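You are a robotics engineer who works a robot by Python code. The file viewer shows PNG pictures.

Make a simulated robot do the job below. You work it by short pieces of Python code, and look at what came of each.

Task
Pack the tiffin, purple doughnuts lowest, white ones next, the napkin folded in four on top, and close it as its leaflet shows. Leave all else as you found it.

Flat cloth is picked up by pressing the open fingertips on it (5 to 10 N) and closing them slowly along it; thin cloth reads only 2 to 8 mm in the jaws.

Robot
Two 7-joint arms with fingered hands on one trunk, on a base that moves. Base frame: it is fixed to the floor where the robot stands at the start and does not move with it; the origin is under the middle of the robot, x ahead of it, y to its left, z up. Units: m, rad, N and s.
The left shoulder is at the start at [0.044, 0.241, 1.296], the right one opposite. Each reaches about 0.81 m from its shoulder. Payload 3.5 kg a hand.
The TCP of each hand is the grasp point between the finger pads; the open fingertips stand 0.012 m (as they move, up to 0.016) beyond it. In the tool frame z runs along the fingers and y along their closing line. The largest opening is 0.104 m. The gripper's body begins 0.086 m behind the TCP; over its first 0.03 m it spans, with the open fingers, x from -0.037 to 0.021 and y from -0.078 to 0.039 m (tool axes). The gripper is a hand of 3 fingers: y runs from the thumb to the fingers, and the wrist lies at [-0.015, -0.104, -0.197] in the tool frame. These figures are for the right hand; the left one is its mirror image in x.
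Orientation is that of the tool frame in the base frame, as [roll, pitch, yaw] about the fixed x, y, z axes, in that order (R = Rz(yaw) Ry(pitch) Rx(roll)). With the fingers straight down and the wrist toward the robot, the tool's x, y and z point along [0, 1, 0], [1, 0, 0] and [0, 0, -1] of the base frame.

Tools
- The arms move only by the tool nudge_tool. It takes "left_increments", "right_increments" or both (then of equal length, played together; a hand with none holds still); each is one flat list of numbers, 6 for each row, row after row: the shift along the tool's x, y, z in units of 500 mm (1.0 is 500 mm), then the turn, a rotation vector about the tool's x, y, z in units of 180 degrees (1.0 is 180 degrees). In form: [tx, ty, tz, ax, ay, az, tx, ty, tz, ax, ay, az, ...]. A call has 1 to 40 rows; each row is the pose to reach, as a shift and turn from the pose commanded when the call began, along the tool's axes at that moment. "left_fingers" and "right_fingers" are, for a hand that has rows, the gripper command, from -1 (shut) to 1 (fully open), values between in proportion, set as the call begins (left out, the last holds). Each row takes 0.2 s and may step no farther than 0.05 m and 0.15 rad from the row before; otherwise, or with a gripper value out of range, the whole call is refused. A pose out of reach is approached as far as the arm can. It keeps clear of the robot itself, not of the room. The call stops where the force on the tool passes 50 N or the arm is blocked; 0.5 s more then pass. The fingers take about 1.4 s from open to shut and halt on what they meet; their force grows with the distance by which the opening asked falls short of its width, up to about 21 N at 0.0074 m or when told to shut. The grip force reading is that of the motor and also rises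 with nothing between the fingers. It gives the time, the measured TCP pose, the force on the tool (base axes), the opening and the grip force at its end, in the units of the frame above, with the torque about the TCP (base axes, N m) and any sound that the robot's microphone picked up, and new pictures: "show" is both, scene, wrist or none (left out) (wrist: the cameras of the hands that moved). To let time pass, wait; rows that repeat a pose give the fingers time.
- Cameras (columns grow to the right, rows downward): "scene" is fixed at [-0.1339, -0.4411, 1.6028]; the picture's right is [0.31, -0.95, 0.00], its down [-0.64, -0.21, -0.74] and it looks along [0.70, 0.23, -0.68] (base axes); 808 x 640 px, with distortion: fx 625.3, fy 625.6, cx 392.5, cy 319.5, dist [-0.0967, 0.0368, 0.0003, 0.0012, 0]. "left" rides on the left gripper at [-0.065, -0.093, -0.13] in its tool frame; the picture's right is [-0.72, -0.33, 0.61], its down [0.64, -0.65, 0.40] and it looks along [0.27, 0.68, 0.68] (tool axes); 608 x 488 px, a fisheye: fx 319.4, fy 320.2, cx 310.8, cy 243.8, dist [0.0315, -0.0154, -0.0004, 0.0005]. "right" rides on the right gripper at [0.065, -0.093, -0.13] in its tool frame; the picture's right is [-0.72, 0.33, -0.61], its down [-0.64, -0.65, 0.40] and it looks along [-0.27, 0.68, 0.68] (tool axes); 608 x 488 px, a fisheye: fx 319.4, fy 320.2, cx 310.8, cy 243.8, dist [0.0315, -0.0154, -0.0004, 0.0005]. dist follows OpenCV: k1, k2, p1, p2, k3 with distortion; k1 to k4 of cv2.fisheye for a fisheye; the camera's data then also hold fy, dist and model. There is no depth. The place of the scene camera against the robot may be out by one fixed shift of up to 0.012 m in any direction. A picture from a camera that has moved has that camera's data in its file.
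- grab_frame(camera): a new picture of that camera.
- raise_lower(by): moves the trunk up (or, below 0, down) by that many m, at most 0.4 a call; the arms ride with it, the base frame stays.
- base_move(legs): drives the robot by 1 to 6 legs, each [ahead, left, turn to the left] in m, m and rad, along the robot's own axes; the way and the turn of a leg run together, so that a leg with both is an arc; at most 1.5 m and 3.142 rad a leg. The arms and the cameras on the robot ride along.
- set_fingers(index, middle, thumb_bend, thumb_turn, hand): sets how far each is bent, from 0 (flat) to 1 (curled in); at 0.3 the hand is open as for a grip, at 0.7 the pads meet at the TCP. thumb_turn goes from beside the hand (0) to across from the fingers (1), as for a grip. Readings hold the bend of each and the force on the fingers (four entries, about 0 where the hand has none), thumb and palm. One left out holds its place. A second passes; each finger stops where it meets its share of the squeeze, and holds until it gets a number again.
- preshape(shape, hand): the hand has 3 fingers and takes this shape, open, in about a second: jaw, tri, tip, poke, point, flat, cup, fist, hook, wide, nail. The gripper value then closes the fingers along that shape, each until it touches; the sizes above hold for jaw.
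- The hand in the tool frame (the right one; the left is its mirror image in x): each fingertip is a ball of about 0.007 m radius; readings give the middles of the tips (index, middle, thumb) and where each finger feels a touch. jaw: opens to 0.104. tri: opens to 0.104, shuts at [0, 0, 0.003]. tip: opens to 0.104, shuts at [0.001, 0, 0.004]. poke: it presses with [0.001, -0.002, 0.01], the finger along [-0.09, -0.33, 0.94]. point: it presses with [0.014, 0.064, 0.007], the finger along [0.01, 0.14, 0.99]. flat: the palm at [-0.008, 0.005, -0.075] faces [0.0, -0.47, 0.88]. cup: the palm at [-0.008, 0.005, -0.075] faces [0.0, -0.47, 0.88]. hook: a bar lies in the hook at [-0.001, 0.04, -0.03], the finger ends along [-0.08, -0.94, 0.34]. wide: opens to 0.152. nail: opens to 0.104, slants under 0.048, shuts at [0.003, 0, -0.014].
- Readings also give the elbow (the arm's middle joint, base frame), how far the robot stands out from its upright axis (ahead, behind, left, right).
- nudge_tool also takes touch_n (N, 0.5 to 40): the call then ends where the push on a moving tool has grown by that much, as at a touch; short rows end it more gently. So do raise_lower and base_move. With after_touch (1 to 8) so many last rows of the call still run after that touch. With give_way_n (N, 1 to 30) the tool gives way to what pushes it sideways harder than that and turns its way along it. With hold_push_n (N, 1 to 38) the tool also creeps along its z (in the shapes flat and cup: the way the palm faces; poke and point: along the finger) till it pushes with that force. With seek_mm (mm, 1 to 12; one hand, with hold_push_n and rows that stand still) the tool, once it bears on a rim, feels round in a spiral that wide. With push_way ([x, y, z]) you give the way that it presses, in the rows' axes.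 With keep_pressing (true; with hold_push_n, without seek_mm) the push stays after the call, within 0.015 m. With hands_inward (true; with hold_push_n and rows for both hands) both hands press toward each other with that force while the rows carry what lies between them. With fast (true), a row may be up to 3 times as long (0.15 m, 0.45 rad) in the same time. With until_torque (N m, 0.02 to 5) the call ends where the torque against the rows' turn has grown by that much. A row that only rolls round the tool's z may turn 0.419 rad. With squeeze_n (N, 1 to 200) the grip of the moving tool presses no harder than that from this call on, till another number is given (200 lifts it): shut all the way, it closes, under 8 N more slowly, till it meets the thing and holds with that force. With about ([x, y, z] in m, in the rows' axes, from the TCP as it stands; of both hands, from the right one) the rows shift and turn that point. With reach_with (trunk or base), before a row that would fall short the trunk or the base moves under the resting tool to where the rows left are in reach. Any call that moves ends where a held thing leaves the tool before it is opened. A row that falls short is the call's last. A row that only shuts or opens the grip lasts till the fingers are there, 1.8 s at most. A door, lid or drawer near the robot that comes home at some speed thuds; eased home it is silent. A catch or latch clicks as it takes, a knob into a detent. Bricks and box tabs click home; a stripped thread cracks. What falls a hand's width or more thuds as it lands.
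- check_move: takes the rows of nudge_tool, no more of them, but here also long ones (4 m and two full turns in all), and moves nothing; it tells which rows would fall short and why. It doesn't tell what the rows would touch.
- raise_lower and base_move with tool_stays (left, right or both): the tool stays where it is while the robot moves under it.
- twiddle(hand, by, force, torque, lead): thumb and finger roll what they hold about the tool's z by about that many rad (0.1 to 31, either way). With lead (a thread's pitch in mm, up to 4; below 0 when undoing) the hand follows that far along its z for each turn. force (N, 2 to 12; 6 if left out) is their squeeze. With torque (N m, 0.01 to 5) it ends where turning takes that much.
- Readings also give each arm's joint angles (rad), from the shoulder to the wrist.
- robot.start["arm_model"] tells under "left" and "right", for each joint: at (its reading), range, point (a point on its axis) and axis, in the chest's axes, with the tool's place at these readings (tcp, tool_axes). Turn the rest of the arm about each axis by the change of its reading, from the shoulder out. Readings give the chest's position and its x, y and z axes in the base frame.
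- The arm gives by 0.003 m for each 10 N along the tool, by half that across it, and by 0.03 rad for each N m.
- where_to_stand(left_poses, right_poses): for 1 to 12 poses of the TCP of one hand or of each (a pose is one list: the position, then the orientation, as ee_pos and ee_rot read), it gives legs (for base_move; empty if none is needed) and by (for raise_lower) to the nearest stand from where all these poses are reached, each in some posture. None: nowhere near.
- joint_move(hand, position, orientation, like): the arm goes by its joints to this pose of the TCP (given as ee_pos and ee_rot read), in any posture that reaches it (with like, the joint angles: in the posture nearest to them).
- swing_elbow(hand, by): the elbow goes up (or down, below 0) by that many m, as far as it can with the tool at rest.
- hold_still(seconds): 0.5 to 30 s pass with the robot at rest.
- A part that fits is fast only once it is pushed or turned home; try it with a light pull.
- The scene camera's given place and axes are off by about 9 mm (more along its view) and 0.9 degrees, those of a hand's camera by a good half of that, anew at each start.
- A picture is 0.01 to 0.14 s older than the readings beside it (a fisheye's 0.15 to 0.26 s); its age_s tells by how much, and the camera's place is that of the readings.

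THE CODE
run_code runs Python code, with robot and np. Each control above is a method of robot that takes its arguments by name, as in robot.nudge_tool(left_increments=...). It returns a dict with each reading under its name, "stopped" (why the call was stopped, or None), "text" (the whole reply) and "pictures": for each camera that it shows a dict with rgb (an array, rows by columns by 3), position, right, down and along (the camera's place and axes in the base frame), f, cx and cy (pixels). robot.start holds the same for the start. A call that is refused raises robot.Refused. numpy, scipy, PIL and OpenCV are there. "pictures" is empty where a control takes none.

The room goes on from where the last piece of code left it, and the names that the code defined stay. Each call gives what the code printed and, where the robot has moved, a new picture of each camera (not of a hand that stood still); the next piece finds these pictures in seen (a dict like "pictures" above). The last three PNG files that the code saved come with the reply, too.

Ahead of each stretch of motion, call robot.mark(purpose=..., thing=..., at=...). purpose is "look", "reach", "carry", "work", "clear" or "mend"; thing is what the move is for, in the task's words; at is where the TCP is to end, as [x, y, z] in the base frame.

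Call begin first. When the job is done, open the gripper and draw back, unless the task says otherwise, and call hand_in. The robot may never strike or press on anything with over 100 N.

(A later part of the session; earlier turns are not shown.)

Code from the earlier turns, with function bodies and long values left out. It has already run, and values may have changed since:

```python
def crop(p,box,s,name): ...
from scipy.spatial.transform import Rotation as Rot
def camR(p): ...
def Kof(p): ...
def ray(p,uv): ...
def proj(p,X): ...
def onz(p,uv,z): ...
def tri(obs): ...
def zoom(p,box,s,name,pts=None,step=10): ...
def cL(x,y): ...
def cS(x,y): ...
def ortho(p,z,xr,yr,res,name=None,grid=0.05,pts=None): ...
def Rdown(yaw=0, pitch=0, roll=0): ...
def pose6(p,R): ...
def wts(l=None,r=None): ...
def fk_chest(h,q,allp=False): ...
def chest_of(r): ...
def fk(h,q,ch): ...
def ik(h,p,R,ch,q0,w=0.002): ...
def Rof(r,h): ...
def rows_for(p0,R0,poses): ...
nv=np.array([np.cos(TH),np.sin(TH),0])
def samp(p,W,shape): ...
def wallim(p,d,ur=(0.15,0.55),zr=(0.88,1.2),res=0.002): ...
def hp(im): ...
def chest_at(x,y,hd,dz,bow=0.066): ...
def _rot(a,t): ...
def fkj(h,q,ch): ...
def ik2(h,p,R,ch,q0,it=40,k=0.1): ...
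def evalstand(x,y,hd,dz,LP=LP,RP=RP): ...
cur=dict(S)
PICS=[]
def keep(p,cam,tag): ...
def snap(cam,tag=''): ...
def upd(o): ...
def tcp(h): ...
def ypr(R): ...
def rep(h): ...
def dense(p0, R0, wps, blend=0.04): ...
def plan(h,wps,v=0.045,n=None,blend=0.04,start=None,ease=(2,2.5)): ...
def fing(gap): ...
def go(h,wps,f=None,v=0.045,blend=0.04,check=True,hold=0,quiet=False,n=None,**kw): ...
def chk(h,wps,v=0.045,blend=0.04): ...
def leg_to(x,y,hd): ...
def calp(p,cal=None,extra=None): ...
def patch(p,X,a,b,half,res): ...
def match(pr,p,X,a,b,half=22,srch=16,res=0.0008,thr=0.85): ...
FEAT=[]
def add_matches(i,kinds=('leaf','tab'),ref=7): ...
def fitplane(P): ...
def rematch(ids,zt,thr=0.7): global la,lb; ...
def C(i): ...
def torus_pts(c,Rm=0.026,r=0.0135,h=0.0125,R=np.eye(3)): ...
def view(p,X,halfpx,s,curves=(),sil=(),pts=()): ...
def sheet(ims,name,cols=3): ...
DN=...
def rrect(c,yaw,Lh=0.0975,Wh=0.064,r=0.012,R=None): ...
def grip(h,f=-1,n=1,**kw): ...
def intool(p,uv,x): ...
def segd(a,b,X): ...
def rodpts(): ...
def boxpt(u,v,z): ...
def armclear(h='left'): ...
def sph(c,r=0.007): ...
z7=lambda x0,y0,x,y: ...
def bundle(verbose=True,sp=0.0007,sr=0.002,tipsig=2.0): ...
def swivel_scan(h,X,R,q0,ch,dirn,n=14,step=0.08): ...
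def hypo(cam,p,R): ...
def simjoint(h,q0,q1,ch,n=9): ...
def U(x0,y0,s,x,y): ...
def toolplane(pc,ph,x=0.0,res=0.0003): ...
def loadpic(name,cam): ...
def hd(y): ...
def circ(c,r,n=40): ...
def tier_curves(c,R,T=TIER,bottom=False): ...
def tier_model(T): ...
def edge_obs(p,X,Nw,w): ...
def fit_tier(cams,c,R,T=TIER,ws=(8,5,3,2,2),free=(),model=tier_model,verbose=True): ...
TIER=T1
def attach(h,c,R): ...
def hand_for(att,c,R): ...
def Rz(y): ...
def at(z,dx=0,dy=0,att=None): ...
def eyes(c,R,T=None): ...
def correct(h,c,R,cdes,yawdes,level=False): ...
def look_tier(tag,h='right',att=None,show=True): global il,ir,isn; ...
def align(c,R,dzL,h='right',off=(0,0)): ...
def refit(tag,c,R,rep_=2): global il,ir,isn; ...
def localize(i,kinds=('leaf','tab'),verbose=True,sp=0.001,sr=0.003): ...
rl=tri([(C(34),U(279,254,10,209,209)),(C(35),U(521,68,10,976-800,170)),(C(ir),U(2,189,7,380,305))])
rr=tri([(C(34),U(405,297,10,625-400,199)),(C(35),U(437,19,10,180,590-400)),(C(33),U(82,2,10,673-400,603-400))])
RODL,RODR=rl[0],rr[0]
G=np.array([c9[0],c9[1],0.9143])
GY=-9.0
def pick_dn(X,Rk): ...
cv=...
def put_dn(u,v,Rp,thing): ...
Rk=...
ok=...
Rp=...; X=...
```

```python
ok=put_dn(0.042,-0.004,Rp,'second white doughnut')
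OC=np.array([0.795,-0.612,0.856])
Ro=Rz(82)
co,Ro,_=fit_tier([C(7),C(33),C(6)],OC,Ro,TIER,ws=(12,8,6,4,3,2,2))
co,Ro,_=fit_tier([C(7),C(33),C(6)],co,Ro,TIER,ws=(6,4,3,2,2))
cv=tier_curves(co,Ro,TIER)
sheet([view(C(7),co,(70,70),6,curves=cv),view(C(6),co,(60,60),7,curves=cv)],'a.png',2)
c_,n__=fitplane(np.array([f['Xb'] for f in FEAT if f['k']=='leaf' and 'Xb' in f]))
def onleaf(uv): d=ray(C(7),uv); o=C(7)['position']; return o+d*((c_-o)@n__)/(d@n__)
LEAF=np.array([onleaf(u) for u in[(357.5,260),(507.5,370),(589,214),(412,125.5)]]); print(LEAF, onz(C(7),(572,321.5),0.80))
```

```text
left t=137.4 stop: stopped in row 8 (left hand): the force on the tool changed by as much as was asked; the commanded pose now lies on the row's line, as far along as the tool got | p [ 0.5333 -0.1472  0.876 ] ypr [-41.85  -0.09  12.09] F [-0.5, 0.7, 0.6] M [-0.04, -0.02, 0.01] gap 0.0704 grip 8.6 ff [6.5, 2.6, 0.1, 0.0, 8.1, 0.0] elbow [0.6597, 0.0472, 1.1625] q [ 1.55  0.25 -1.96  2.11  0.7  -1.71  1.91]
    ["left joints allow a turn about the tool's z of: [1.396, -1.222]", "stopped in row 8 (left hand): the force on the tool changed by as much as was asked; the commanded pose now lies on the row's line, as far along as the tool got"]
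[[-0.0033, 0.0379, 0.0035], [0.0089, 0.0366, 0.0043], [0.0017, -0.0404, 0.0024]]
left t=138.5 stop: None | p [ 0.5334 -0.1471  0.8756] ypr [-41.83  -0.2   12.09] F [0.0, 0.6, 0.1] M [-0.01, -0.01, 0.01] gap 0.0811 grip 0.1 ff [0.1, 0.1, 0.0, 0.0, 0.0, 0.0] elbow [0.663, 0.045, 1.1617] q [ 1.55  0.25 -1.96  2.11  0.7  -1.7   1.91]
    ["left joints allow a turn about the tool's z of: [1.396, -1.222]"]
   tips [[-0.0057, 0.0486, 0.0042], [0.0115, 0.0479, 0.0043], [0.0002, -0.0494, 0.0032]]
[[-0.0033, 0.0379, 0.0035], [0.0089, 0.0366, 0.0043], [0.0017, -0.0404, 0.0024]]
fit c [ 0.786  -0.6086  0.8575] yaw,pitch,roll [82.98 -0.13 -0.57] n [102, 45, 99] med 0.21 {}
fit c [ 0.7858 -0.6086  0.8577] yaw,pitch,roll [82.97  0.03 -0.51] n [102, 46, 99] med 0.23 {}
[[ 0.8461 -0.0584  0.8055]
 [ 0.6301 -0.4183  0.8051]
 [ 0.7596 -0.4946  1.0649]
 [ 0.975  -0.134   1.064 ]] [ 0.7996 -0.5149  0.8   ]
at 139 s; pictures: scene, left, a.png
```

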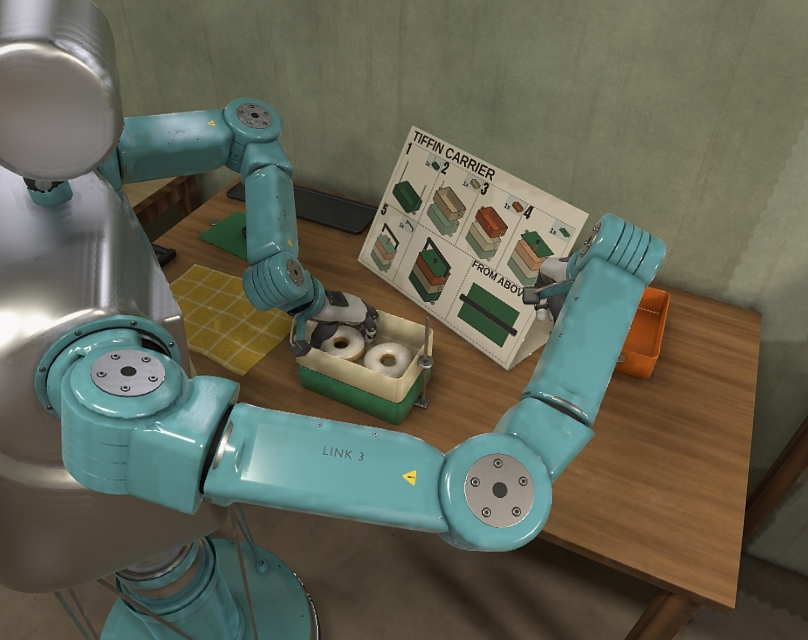

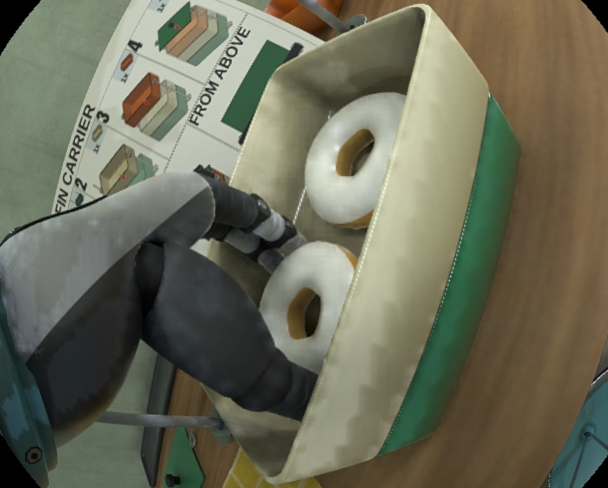

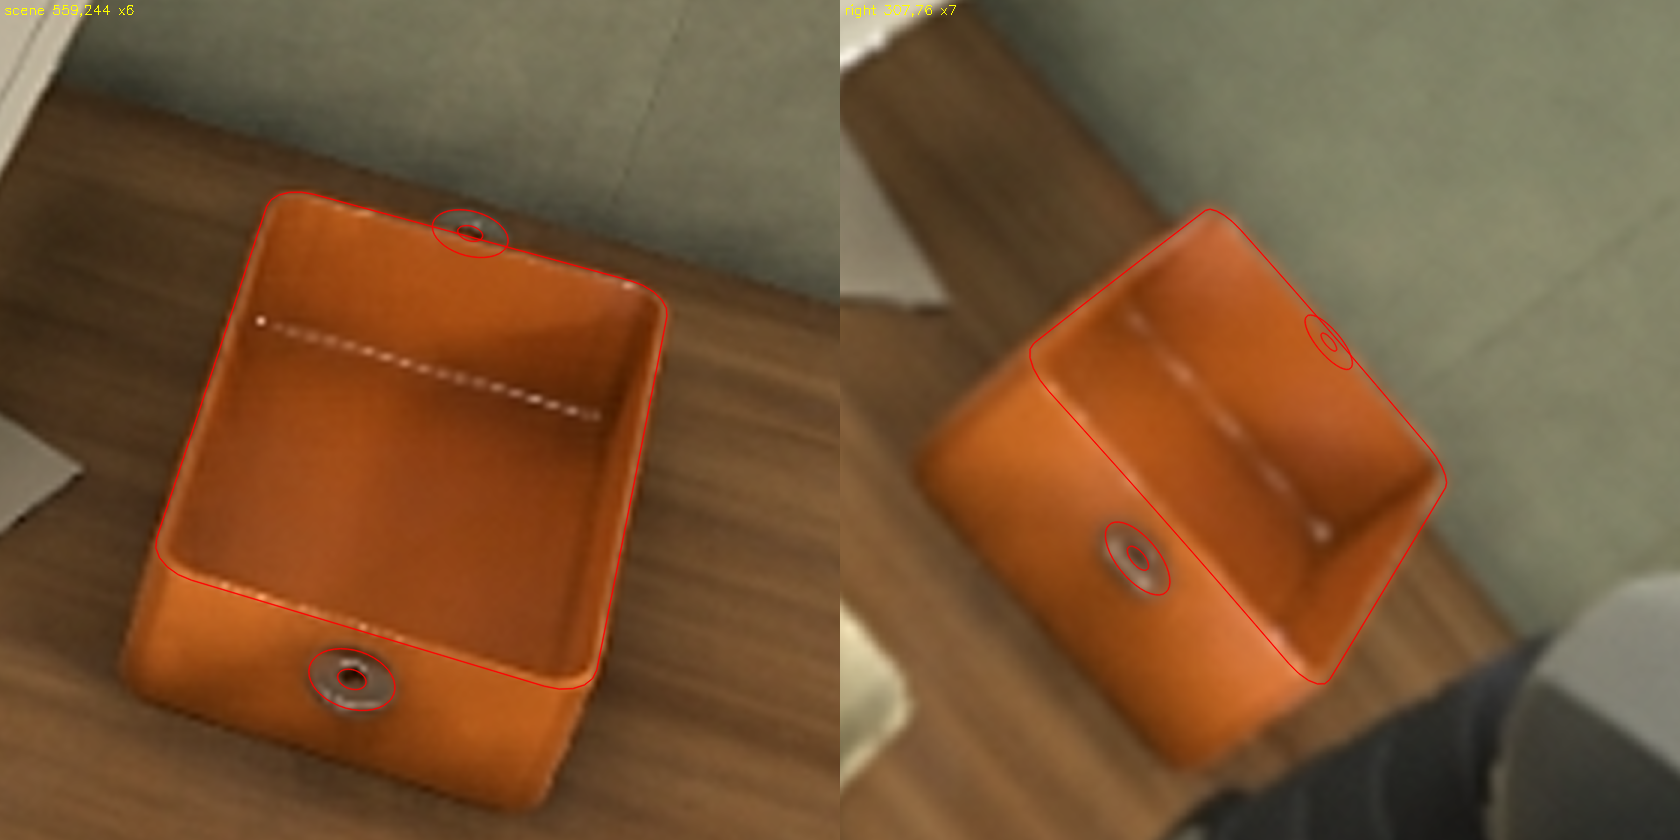

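```python
def chest_at2(x,y,h,dz=0.0):
    Rz_=Rz(h); bow=0.1185-dz*0.65
    return np.array([x,y,0])+Rz_@np.array([0.0435-dz*0.27,0,1.217+dz]), Rz_@Rot.from_euler('y',bow).as_matrix()
OY=83.0; no,uo=hd(OY); Xo=np.r_[co[:2],0.836]+0.0625*no+0.002*uo; Rgo=Rdown(OY,-14); print(Xo)
def evalseq(h,st,PP,q):
    ch=chest_at2(*st)
    for n,p,R in PP:
        q,e,m,P=ik2(h,np.array(p),R,ch,q); print('  ',h[0],n,'err %.3f margin %.2f'%(e,m),'elbow',P[3].round(2),'wrist',P[5].round(2),'fore-rod %.3f'%segd(P[3],P[5],rodpts()),q.round(2))
    return q
for st in[(0.155,-0.27,15),(0.15,-0.30,22)]:
    print(st,'edge',0.425-np.array([st[0],st[1],0])@nv)
    evalseq('right',st,[('pre',(0.74,-0.62,0.98),Rdown(78,-8)),('grip',Xo,Rgo),('back',(0.60,-0.56,0.93),Rdown(30,-14)),('carry',(0.56,-0.50,1.08),Rdown(15,-14))],cur['right_joint angles'])
print(onz(C(7),np.array([(195,264),(310,305.5),(244.5,373.5),(127,319)]),0.80))
for st in[(0.12,0.12,-10),(0.14,0.10,-14)]:
    print(st)
    evalseq('right',st,[('top',(0.594,-0.196,1.06),Rdown(-9,-15)),('seat',(0.594,-0.196,0.95),Rdown(-9,-15)),('near',(0.50,0.045,0.805),Rdown(-9)),('far',(0.67,0.02,0.81),Rdown(-9))],[1.2,0.3,-1,1.6,1,-1.4,0.3])
    evalseq('left',st,[('near',(0.535,0.28,0.805),Rdown(-9)),('far',(0.70,0.255,0.81),Rdown(-9)),('mid',(0.645,0.14,0.805),Rdown(-99)),('hang',(0.52,-0.23,1.08),Rdown(-99)),('lay',(0.54,-0.13,0.94),Rdown(-99)),('lid',(0.83,0.2,0.82),Rdown(-15)),('lidtop',(0.531,-0.187,1.04),Rdown(-30))],[0.9,0.6,-0.9,2,0.6,-1.6,0.6])
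```

```text
[ 0.7914 -0.5463  0.836 ]
(0.155, -0.27, 15) edge 0.23136821820791253
   r pre err 0.000 margin 0.53 elbow [ 0.46 -0.72  1.17] wrist [ 0.74 -0.7   1.19] fore-rod 0.455 [ 1.14  1.22 -0.86  1.23  1.8  -1.48 -1.17]
   r grip err 0.000 margin 0.69 elbow [ 0.53 -0.62  1.11] wrist [ 0.8  -0.6   1.05] fore-rod 0.342 [ 1.13  0.78 -0.98  0.78  1.57 -1.32 -1.36]
   r back err 0.000 margin 0.30 elbow [ 0.36 -0.78  1.24] wrist [ 0.56 -0.6   1.15] fore-rod 0.341 [ 0.74  1.69 -0.94  2.21  1.3  -0.88  0.39]
   r carry err 0.000 margin 0.06 elbow [ 0.39 -0.77  1.22] wrist [ 0.51 -0.53  1.3 ] fore-rod 0.377 [ 1.01  1.54 -0.51  2.45  1.53 -1.58  0.9 ]
(0.15, -0.3, 22) edge 0.2318259398098363
   r pre err 0.000 margin 0.65 elbow [ 0.46 -0.75  1.19] wrist [ 0.74 -0.7   1.19] fore-rod 0.477 [ 0.93  1.43 -0.77  1.38  1.92 -1.35 -1.11]
   r grip err 0.000 margin 0.74 elbow [ 0.53 -0.66  1.1 ] wrist [ 0.8  -0.6   1.05] fore-rod 0.370 [ 0.97  0.97 -0.88  1.    1.59 -1.27 -1.22]
   r back err 0.000 margin 0.21 elbow [ 0.39 -0.78  1.28] wrist [ 0.56 -0.6   1.15] fore-rod 0.341 [ 0.6   1.87 -0.94  2.3   1.24 -0.71  0.57]
   r carry err 0.006 margin 0.00 elbow [ 0.38 -0.77  1.31] wrist [ 0.52 -0.53  1.3 ] fore-rod 0.380 [ 0.67  1.93 -0.31  2.51  1.64 -1.23  0.98]
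[[ 0.7324  0.2712  0.8   ]
 [ 0.6854 -0.0178  0.8   ]
 [ 0.4826  0.0202  0.8   ]
 [ 0.5376  0.3073  0.8   ]]
(0.12, 0.12, -10)
   r top err 0.000 margin 0.38 elbow [ 0.33 -0.36  1.2 ] wrist [ 0.54 -0.2   1.28] fore-rod 0.250 [ 1.56  0.81 -1.19  1.76  1.24 -1.62  0.86]
   r seat err 0.000 margin 0.63 elbow [ 0.32 -0.37  1.16] wrist [ 0.54 -0.2   1.17] fore-rod 0.175 [ 1.41  0.84 -1.35  1.77  1.09 -1.38  0.91]
   r near err 0.000 margin 0.39 elbow [ 0.35 -0.23  1.02] wrist [0.39 0.05 1.  ] fore-rod 0.172 [ 0.96  0.31 -1.61  1.95  0.18 -1.62  1.61]
   r far err 0.000 margin 0.56 elbow [ 0.39 -0.19  1.05] wrist [0.56 0.02 1.01] fore-rod 0.054 [ 1.11  0.16 -1.42  1.31  0.39 -1.22  1.27]
   l near err 0.000 margin 0.26 elbow [0.32 0.56 1.03] wrist [0.43 0.31 1.  ] fore-rod 0.405 [ 0.3   0.94 -0.86  2.26  0.14 -1.26  1.15]
   l far err 0.000 margin 0.85 elbow [0.41 0.49 1.02] wrist [0.6  0.29 1.01] fore-rod 0.368 [ 0.71  0.68 -0.87  1.67  0.41 -1.13  0.83]
   l mid err 0.000 margin 0.89 elbow [0.47 0.42 1.05] wrist [0.68 0.24 1.  ] fore-rod 0.343 [ 1.04  0.49 -1.15  1.21  1.59 -1.08 -1.1 ]
   l hang err 0.085 margin 0.00 elbow [0.46 0.16 1.24] wrist [ 0.61 -0.08  1.28] fore-rod 0.278 [ 1.76 -0.4  -1.33  0.54  1.73 -1.15 -0.52]
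   l lay err 0.000 margin 0.31 elbow [0.5  0.24 1.14] wrist [ 0.57 -0.03  1.14] fore-rod 0.147 [ 1.42 -0.09 -1.44  1.16  1.49 -0.99 -0.39]
   l lid err 0.000 margin 0.76 elbow [0.5  0.38 1.09] wrist [0.73 0.24 1.02] fore-rod 0.370 [ 1.25  0.36 -1.36  0.81  0.9  -0.74  0.54]
   l lidtop err 0.001 margin 0.00 elbow [0.46 0.16 1.22] wrist [ 0.45 -0.12  1.24] fore-rod 0.252 [ 1.68 -0.4  -1.48  1.14  0.92 -1.42  1.22]
(0.14, 0.1, -14)
   r top err 0.000 margin 0.39 elbow [ 0.34 -0.38  1.2 ] wrist [ 0.54 -0.2   1.28] fore-rod 0.251 [ 1.6   0.71 -1.25  1.79  1.25 -1.62  0.93]
   r seat err 0.000 margin 0.62 elbow [ 0.33 -0.38  1.16] wrist [ 0.54 -0.2   1.17] fore-rod 0.175 [ 1.46  0.74 -1.42  1.8   1.09 -1.38  0.98]
   r near err 0.000 margin 0.36 elbow [ 0.36 -0.23  1.02] wrist [0.39 0.05 1.  ] fore-rod 0.169 [ 0.98  0.19 -1.68  1.91  0.19 -1.65  1.64]
   r far err 0.000 margin 0.45 elbow [ 0.39 -0.2   1.05] wrist [0.56 0.02 1.01] fore-rod 0.052 [ 1.11  0.05 -1.47  1.28  0.37 -1.24  1.29]
   l near err 0.000 margin 0.15 elbow [0.34 0.57 1.07] wrist [0.43 0.31 1.  ] fore-rod 0.405 [ 0.13  1.13 -0.81  2.36  0.06 -1.19  1.31]
   l far err 0.000 margin 0.68 elbow [0.42 0.5  1.03] wrist [0.6  0.29 1.01] fore-rod 0.368 [ 0.58  0.86 -0.81  1.83  0.41 -1.11  0.93]
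   l mid err 0.000 margin 0.99 elbow [0.49 0.44 1.06] wrist [0.68 0.24 1.  ] fore-rod 0.343 [ 0.96  0.7  -1.15  1.44  1.59 -1.01 -1.02]
   l hang err 0.000 margin 0.11 elbow [0.5  0.14 1.22] wrist [ 0.55 -0.13  1.28] fore-rod 0.260 [ 1.67 -0.29 -1.28  0.99  1.54 -1.18 -0.24]
   l lay err 0.000 margin 0.50 elbow [0.54 0.25 1.12] wrist [ 0.57 -0.03  1.14] fore-rod 0.147 [ 1.37  0.09 -1.41  1.45  1.35 -1.02 -0.2 ]
   l lid err 0.000 margin 1.01 elbow [0.52 0.41 1.08] wrist [0.73 0.24 1.02] fore-rod 0.370 [ 1.13  0.61 -1.26  1.15  0.77 -0.83  0.68]
   l lidtop err 0.000 margin 0.15 elbow [0.51 0.15 1.21] wrist [ 0.45 -0.12  1.24] fore-rod 0.245 [ 1.66 -0.25 -1.46  1.41  0.89 -1.54  1.35]
at 139 s; pictures: none, as the robot has not moved
```

```python
def go2(lw,rw,lf=None,rf=None,v=0.045,hold=0,check=True,quiet=False,n=None,**kw):
    n=n or max(len(plan('left',lw,v)),len(plan('right',rw,v)))
    a={}
    for h,w,f in(('left',lw,lf),('right',rw,rf)):
        ps=plan(h,w,v,n=n); ps+=[ps[-1]]*hold; a[h+'_increments']=rows_for(*tcp(h),ps)
    if check:
        t=robot.check_move(**a)['text']
        if 'fall short' in t: print('CHECK:',t); raise RuntimeError('falls short')
    if lf is not None: a['left_fingers']=lf
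    if rf is not None: a['right_fingers']=rf
    o=upd(robot.nudge_tool(**a,**kw))
    if not quiet: rep('left'); rep('right')
    return o
def ride_from(X,R,st):
    # pose now that rides to (X,R) when the base goes to stand st
    bx,by,bh=cur['robot x, y, heading']; M=Rz(np.degrees(bh)-st[2]); return np.array([bx,by,0])+M@(np.array(X)-np.array([st[0],st[1],0])),M@R
STB=(0.155,-0.27,15)
Xr,Rr_=ride_from((0.73,-0.62,0.97),Rdown(66,-6),STB); print(Xr,ypr(Rr_))
p,R=tcp('left')
robot.mark(purpose='reach',thing='orange tier',at=[0.73,-0.62,0.97])
go2([(p+[0,0,0.07],R,0.015),(boxpt(0.03,0.015,0.985),R,0.02),((0.66,-0.13,1.0),Rdown(-48,0,6),0.05),((0.71,-0.01,1.0),Rdown(-55,8,0))],[(Xr,Rr_)])
snap('right','preB'); snap('left','preB'); snap('scene','preB'); ir,il,isn=len(PICS)-3,len(PICS)-2,len(PICS)-1
localize(ir); localize(il)
sheet([view(C(i),X,20,10,pts=[X]) for X in(RODL,RODR) for i in(ir,il,isn)],'a.png',3)
```

```text
[ 0.2228 -0.6012  0.97  ] [ 8.94 -6.    0.  ]
left t=141.0 stop: None | p [ 0.7098 -0.0075  1.0011] ypr [-54.73   8.11   0.17] F [0.1, 0.5, -0.3] M [-0.03, 0.02, -0.01] gap 0.0809 grip 0.0 ff [0.0, 0.0, 0.0, 0.0, 0.0, 0.0] elbow [0.6567, 0.3839, 1.2136] q [ 1.74  1.45 -1.77  2.42  0.83 -0.95  0.99]
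    ["left joints allow a turn about the tool's z of: [3.84, -1.92]", "right joints allow a turn about the tool's z of: [3.84, -1.222]"]
right t=141.0 stop: None | p [ 0.2203 -0.6022  0.9695] ypr [ 8.9  -6.05  0.06] F [0.3, 1.1, -0.4] M [0.0, 0.01, -0.01] gap 0.0389 grip 0.1 ff [0.0, 0.0, 0.0, 0.1, 0.1, 0.0] elbow [-0.0434, -0.4175, 1.1663] q [ 0.94  1.32 -0.75  1.37  1.83 -1.3  -0.96]
    ["left joints allow a turn about the tool's z of: [3.84, -1.92]", "right joints allow a turn about the tool's z of: [3.84, -1.222]"]
localize 87 right 21 med 0.09 [ 0.0005  0.0001  0.0006  0.0004 -0.003  -0.0001]
localize 88 left 109 med 0.11 [ 0.0001 -0.0005 -0.0001  0.0007 -0.0008  0.0012]
at 141 s; pictures: scene, right, left, a.png
```

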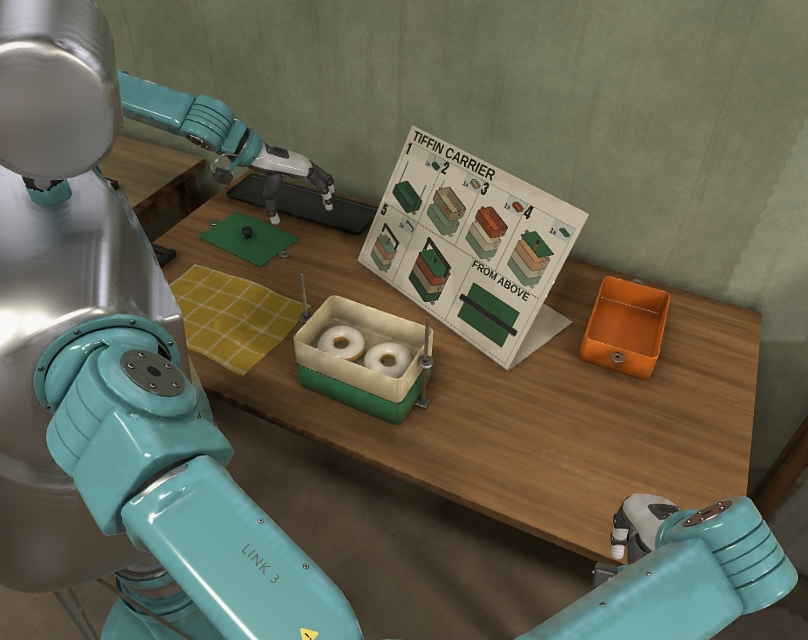

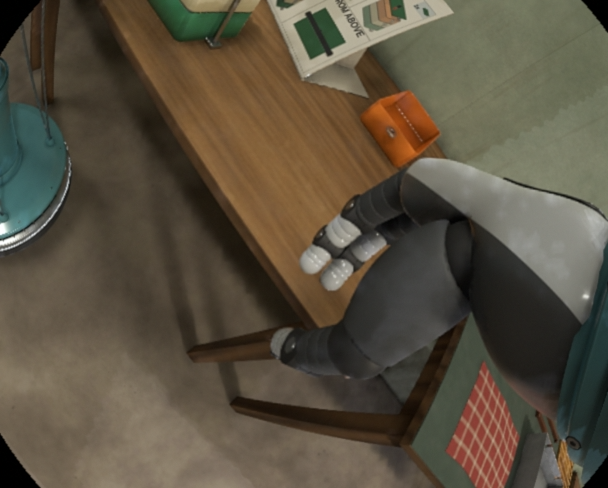

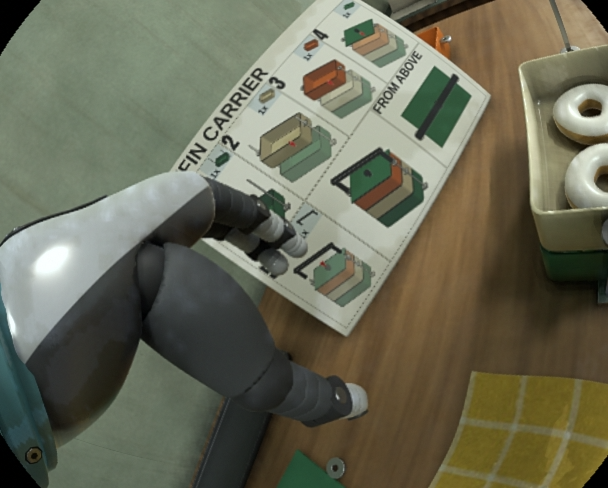

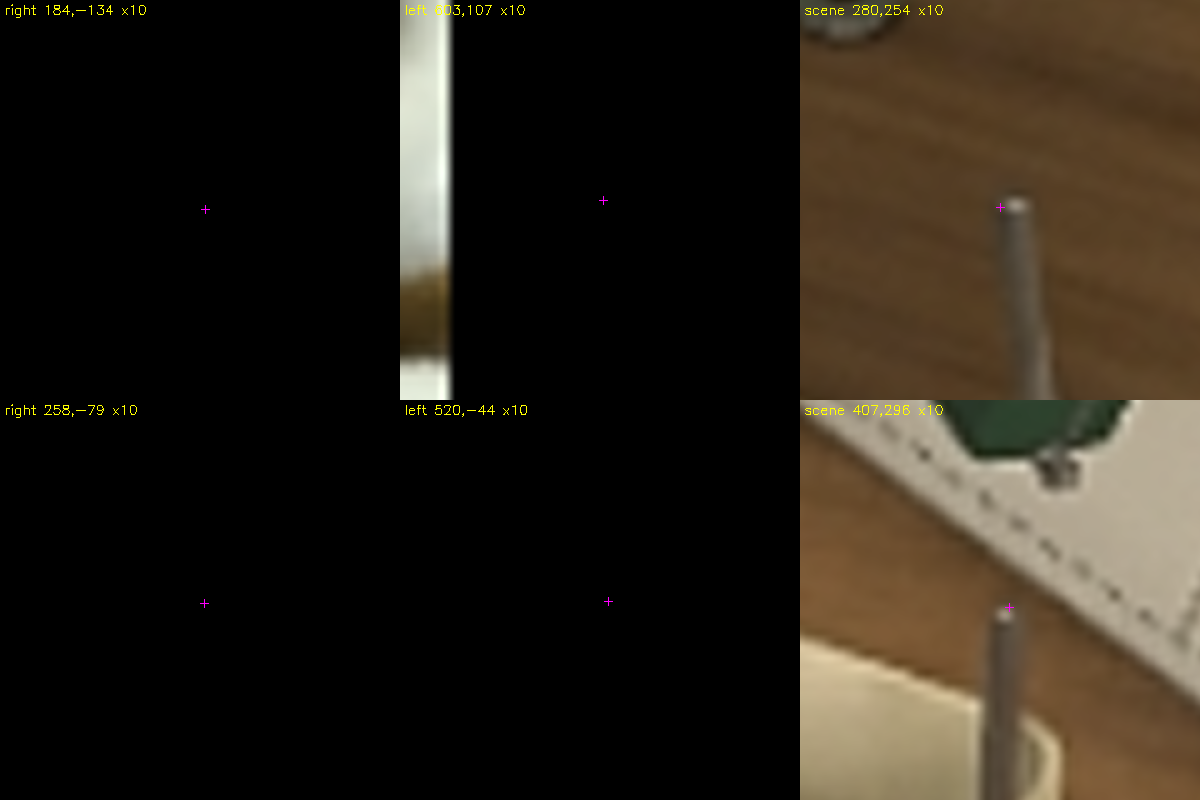

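```python
RODL=onz(C(isn),U(280,254,10,1018-800,209),0.9975); RODR=onz(C(isn),U(407,296,10,1005-800,617-400),0.9975)
o1=onz(C(34),U(279,254,10,209,209),0.9975); o2=onz(C(34),U(405,297,10,625-400,199),0.9975)
RODL=RODL+(rl[0]-o1); RODR=RODR+(rr[0]-o2); d=RODL-RODR; GC=(RODL+RODR)/2; GY=np.degrees(np.arctan2(-d[0],d[1])); print(RODL,RODR,np.linalg.norm(d),GY,GC)
upd(robot.base_move(legs=[leg_to(*STB)])); print(cur['stopped'],cur['robot x, y, heading'],cur['time'])
Rgo=Rdown(OY,-14); Xo=np.r_[co[:2],0.836]+0.064*no+0.001*uo
go('right',[(Xo+[-0.005,-0.015,0.075],Rgo,0.02),(Xo+[0,0,0.045],Rgo)],v=0.04)
snap('right','over orange'); snap('scene','over orange'); ir,isn=len(PICS)-2,len(PICS)-1
co2,Ro2,_=fit_tier([C(ir)],co,Ro,TIER,ws=(8,6,4,3,2,2))
sheet([view(C(ir),(230,330),(230,160),2.5,curves=tier_curves(co,Ro,TIER))],'a.png')
```

```text
[ 0.5483 -0.0804  0.9973] [ 0.5134 -0.2958  0.9976] 0.2182922502688095 -9.202739176754585 [ 0.5309 -0.1881  0.9975]
None [0.157, -0.2686, 0.242] 144.2
right t=145.8 stop: None | p [ 0.7912 -0.5443  0.8819] ypr [ 82.95 -14.13  -0.12] F [0.2, 1.0, 0.0] M [-0.05, -0.01, 0.05] gap 0.0389 grip 0.0 ff [0.0, 0.0, 0.1, 0.0, 0.0, 0.1] elbow [0.5212, -0.6286, 1.1173] q [ 1.17  0.79 -0.89  0.85  1.5  -1.42 -1.29]
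    ["right joints allow a turn about the tool's z of: [3.316, -0.175]"]
fit c [ 0.7872 -0.6084  0.8563] yaw,pitch,roll [83.09  0.51  0.42] n [100] med 0.05 {}
at 146 s; pictures: scene, right, left, a.png
```

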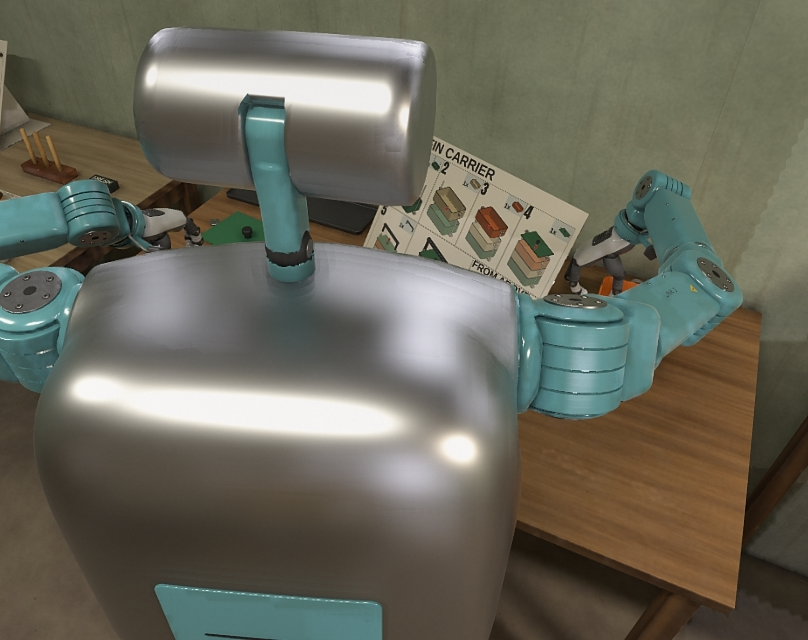

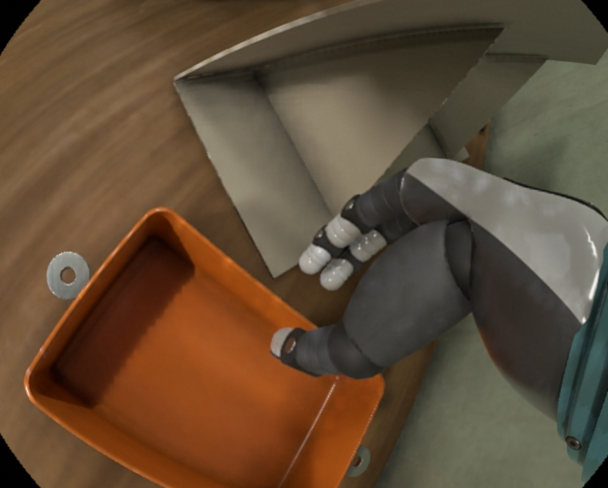

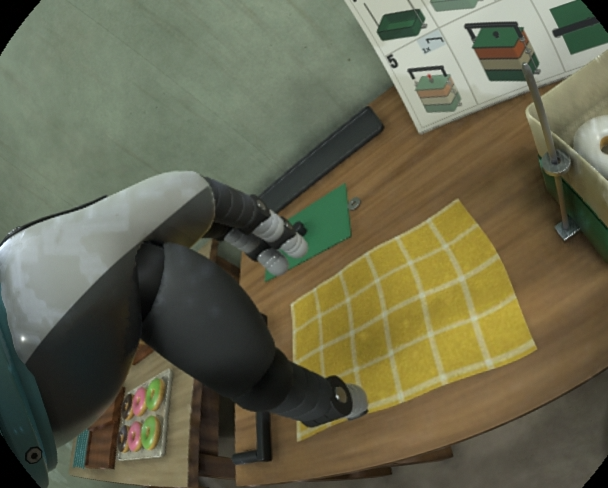

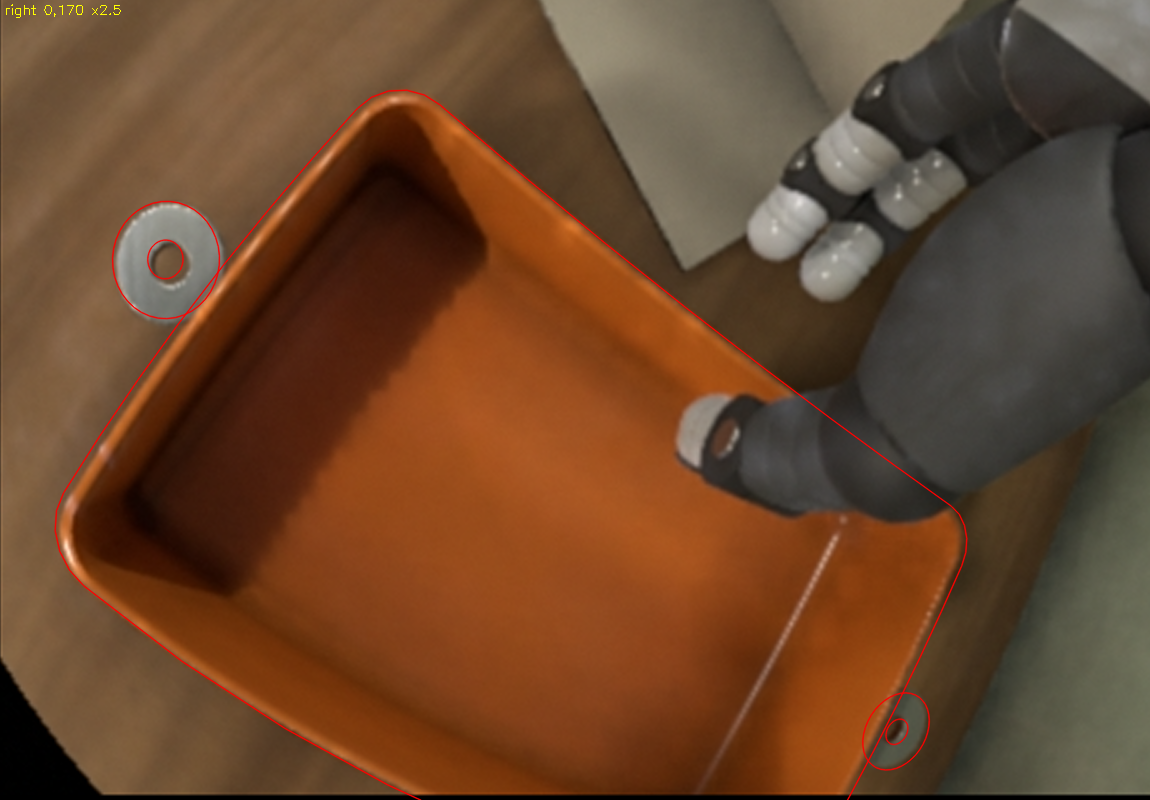

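```python
Xo=np.r_[co2[:2],0.836]+0.0615*no-0.001*uo
go('right',[(Xo,Rgo)],v=0.018,check=True)
grip('right',-1,n=2); print(cur.get('right_touch'))
if cur['right_grip_force']>15:
    robot.mark(purpose='carry',thing='orange tier',at=[0.594,-0.196,0.95])
    p,R=tcp('right')
    go('right',[(p+[0,-0.004,0.045],R,0.02),((0.73,-0.60,0.905),Rdown(72,-14),0.04),((0.67,-0.615,0.92),Rdown(55,-14))],v=0.03)
    print(cur['right_fingertips'])
    snap('right','orange held'); ir=len(PICS)-1; p,R=tcp('right')
    c1,R1,_=fit_tier([C(ir)],p+R@np.array([0,-0.068,-0.005]),Rz(55),TIER,ws=(16,12,8,6,4,3,2,2))
    c1,R1,_=fit_tier([C(ir)],c1,R1,TIER,ws=(8,6,4,3,2,2)); ATT=attach('right',c1,R1); print(ATT)
    sheet([view(C(ir),(230,330),(230,160),2.5,curves=tier_curves(c1,R1,TIER))],'a.png')
```

```text
right t=147.2 stop: None | p [ 0.7971 -0.5462  0.8332] ypr [ 82.95 -14.01  -0.12] F [-0.3, -0.1, 0.1] M [0.01, -0.02, 0.0] gap 0.0389 grip 0.0 ff [0.0, 0.1, 0.0, 0.1, 0.0, 0.0] elbow [0.5332, -0.5988, 1.1038] q [ 1.16  0.69 -0.89  0.63  1.48 -1.35 -1.44]
    ["right joints allow a turn about the tool's z of: [3.142, 0.0]"]
right t=149.4 stop: None | p [ 0.7971 -0.5465  0.833 ] ypr [ 82.95 -14.01  -0.12] F [0.2, -1.1, 0.7] M [0.09, -0.06, -0.01] gap 0.0007 grip 21.7 ff [13.3, 6.1, 0.1, 0.0, 19.4, 0.0] elbow [0.5332, -0.5988, 1.1038] q [ 1.15  0.69 -0.89  0.63  1.48 -1.35 -1.44]
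    ["right joints allow a turn about the tool's z of: [3.142, 0.0]"]
   tips [[0.0065, 0.0035, 0.0029], [-0.0094, 0.0038, 0.0025], [-0.0003, -0.0088, 0.0033]]
[[0.0072, -0.0008, 0.0044], [-0.0098, -0.0003, 0.0048], [0.0002, -0.0038, 0.0008]]
right t=151.8 stop: None | p [ 0.6688 -0.6163  0.9215] ypr [ 55.03 -13.96   0.3 ] F [-0.2, 0.2, -2.6] M [0.09, -0.08, -0.01] gap 0.0 grip 21.3 ff [12.8, 7.4, 0.1, 0.0, 20.1, 0.0] elbow [0.3937, -0.7634, 1.1846] q [ 0.76  1.47 -0.81  1.7   1.69 -1.07 -0.58]
    ["right joints allow a turn about the tool's z of: [1.92, -2.443]"]
[[0.006, 0.0031, 0.0033], [-0.0094, 0.0038, 0.0025], [-0.0003, -0.0088, 0.0033]]
fit c [ 0.6297 -0.6696  0.9462] yaw,pitch,roll [56.32  0.33 -2.54] n [80] med 0.19 {}
fit c [ 0.6297 -0.6695  0.9462] yaw,pitch,roll [56.32  0.41 -2.53] n [80] med 0.21 {}
(array([ 0.0016, -0.0701, -0.0081]), array([[ 0.0237,  0.9985,  0.0493],
       [ 0.9719, -0.0115, -0.235 ],
       [-0.2341,  0.0535, -0.9707]]))
at 152 s; pictures: scene, right, a.png
```

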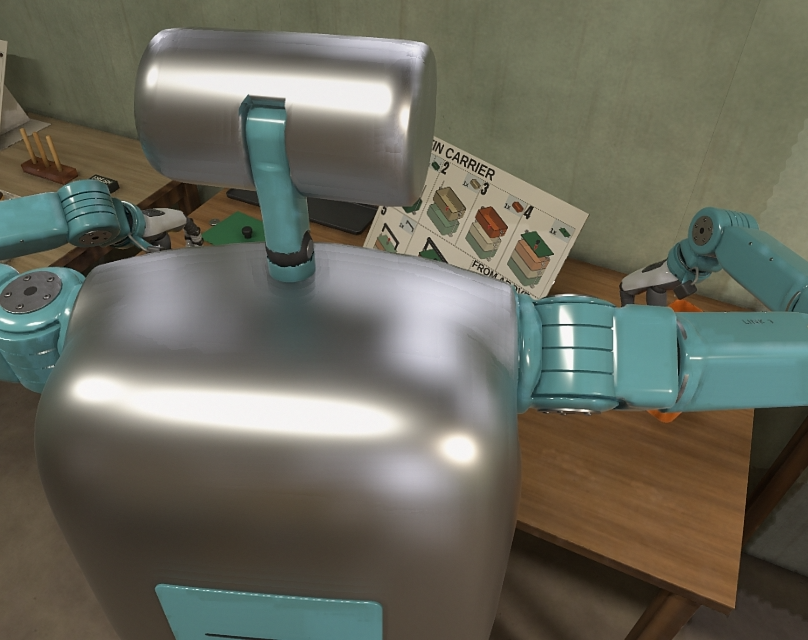

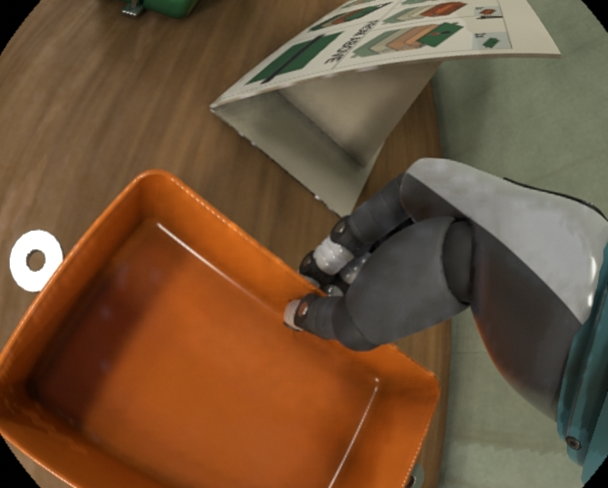

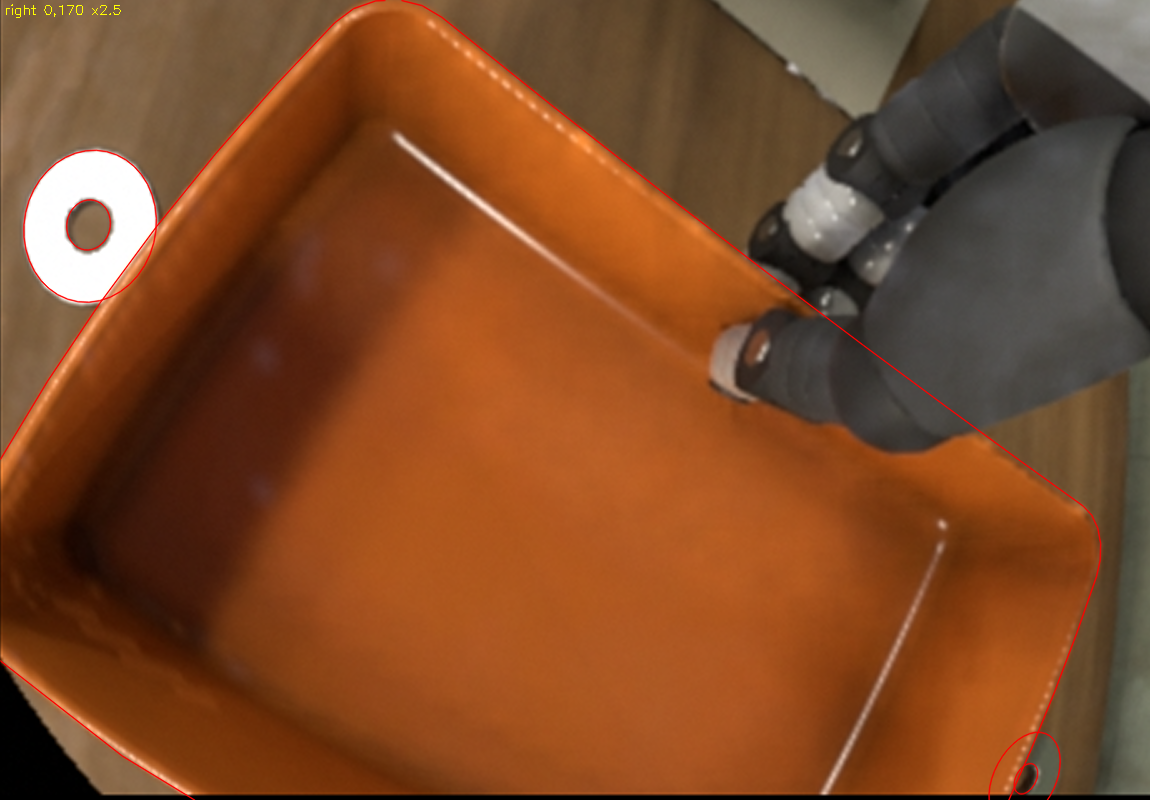

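```python
STC=(0.14,0.09,-15)
upd(robot.base_move(legs=[leg_to(*STC)])); print(cur['stopped'],cur['robot x, y, heading'],cur['time']); rep('right'); rep('left')
snap('right','C0'); snap('left','C0'); snap('scene','C0'); ir,il,isn=len(PICS)-3,len(PICS)-2,len(PICS)-1
p,R=tcp('right'); c1,R1,_=fit_tier([C(ir)],p+R@ATT[0],R@ATT[1],TIER,ws=(10,8,6,4,3,2,2)); ATT=attach('right',c1,R1); print(ATT)
a,Ra=at(1.078); b,_=at(1.028)
ch=chest_of(cur); q=np.array(cur['right_joint angles'])
for X,R_ in plan('right',[(np.r_[p[0]+0.05,p[1]+0.03,a[2]-0.01],Rdown(12,-14),0.05),(a,Ra,0.02),(b,Ra)],v=0.035):
    q,e,m,P=ik2('right',X,R_,ch,q,k=0); print(X.round(3),q.round(2),round(e,3),P[3].round(2))
```

```text
None [0.1328, 0.1004, -0.261] 154.4
right t=154.4 stop: None | p [ 0.4182 -0.4566  0.9225] ypr [ 25.89 -13.96   0.18] F [0.1, -0.2, -1.4] M [0.06, -0.14, -0.03] gap 0.0 grip 21.2 ff [14.2, 6.6, 0.0, 0.0, 20.8, 0.0] elbow [0.1047, -0.4509, 1.1841] q [ 0.76  1.47 -0.81  1.7   1.69 -1.07 -0.58]
left t=154.4 stop: None | p [0.6217 0.2591 1.002 ] ypr [-27.69   8.17   0.17] F [-0.1, -0.6, 0.0] M [0.0, -0.05, 0.01] gap 0.0809 grip 0.1 ff [0.0, 0.0, 0.1, 0.0, 0.0, 0.0] elbow [0.3966, 0.5852, 1.2126] q [ 1.74  1.45 -1.76  2.42  0.83 -0.95  0.99]
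fit c [ 0.3582 -0.4838  0.9449] yaw,pitch,roll [27.06  0.76 -2.94] n [79] med 0.23 {}
(array([ 0.0017, -0.0694, -0.0059]), array([[ 0.021 ,  0.9983,  0.0546],
       [ 0.9734, -0.0079, -0.229 ],
       [-0.2282,  0.0579, -0.9719]]))
[ 0.423 -0.454  0.934] [ 0.79  1.46 -0.79  1.71  1.67 -1.11 -0.53] 0.0 [ 0.11 -0.45  1.18]
[ 0.434 -0.447  0.961] [ 0.85  1.44 -0.76  1.73  1.63 -1.19 -0.42] 0.0 [ 0.11 -0.45  1.18]
[ 0.445 -0.44   0.99 ] [ 0.92  1.4  -0.73  1.75  1.59 -1.29 -0.3 ] 0.0 [ 0.12 -0.45  1.18]
[ 0.458 -0.431  1.019] [ 1.01  1.35 -0.7   1.75  1.54 -1.4  -0.19] 0.0 [ 0.14 -0.45  1.18]
[ 0.474 -0.413  1.04 ] [ 1.08  1.28 -0.69  1.77  1.49 -1.49 -0.05] 0.0 [ 0.16 -0.45  1.17]
[ 0.491 -0.387  1.048] [ 1.14  1.2  -0.7   1.81  1.42 -1.54  0.1 ] 0.0 [ 0.18 -0.45  1.17]
[ 0.507 -0.358  1.049] [ 1.17  1.12 -0.73  1.84  1.36 -1.58  0.23] 0.0 [ 0.2  -0.44  1.16]
[ 0.523 -0.33   1.051] [ 1.21  1.04 -0.76  1.86  1.3  -1.61  0.36] 0.0 [ 0.23 -0.43  1.15]
[ 0.539 -0.302  1.052] [ 1.24  0.95 -0.79  1.86  1.25 -1.65  0.48] 0.0 [ 0.25 -0.42  1.15]
[ 0.555 -0.274  1.053] [ 1.27  0.86 -0.82  1.86  1.19 -1.69  0.59] 0.0 [ 0.27 -0.41  1.15]
[ 0.571 -0.245  1.054] [ 1.31  0.77 -0.86  1.84  1.14 -1.72  0.7 ] 0.0 [ 0.3  -0.39  1.14]
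[ 0.587 -0.217  1.056] [ 1.34  0.68 -0.89  1.8   1.09 -1.75  0.79] 0.0 [ 0.32 -0.38  1.14]
[ 0.596 -0.201  1.035] [ 1.31  0.63 -0.92  1.79  1.04 -1.72  0.84] 0.0 [ 0.33 -0.37  1.13]
[ 0.596 -0.201  1.014] [ 1.27  0.64 -0.94  1.8   1.01 -1.68  0.84] 0.0 [ 0.32 -0.37  1.12]
[ 0.596 -0.201  1.006] [ 1.25  0.65 -0.95  1.8   1.   -1.66  0.84] 0.0 [ 0.32 -0.37  1.12]
at 154 s; pictures: scene, right, left
```

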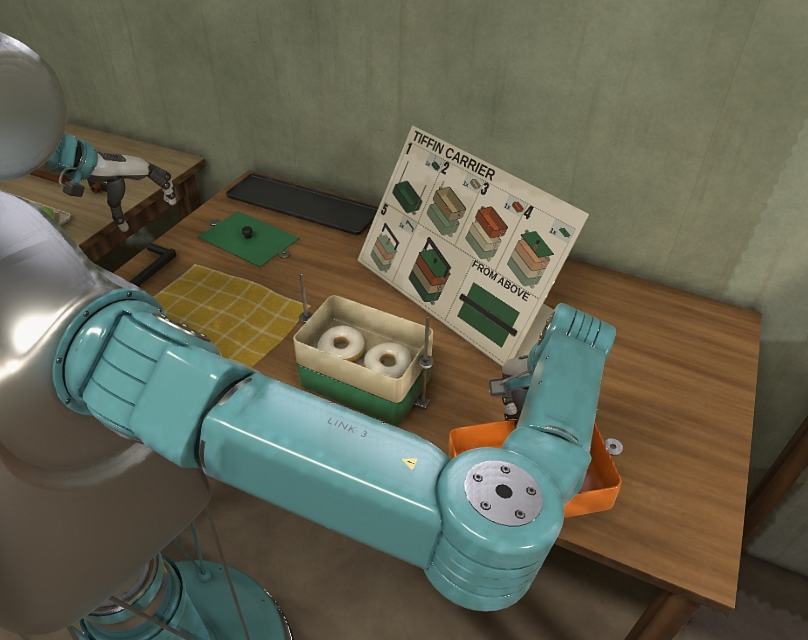

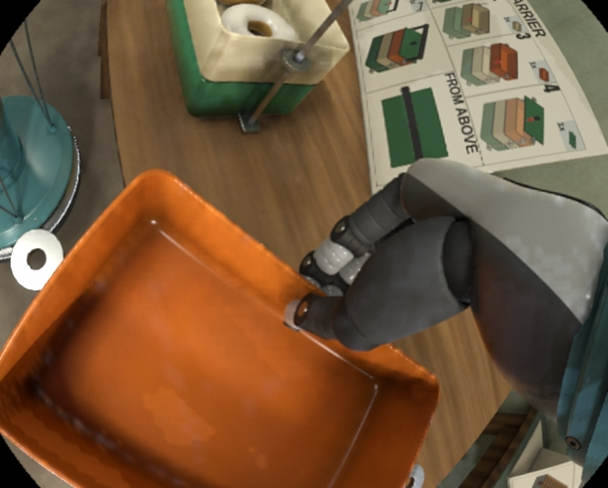

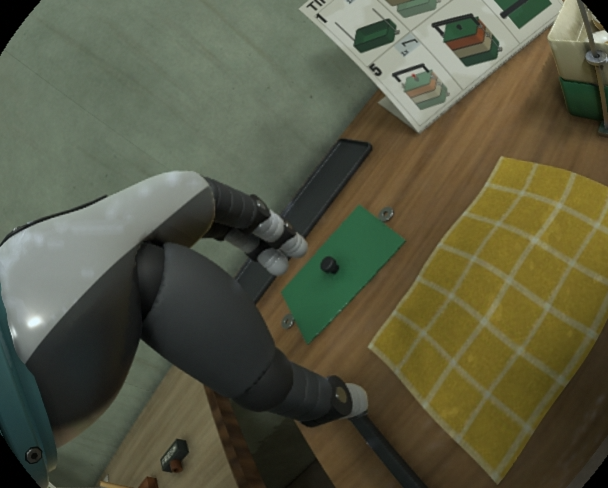

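```python
sheet([view(C(i),X,20,10,pts=[X]) for X in(RODL,RODR) for i in(77,78,79,isn)],'a.png',4)
```

```text
at 154 s; pictures: a.png
```

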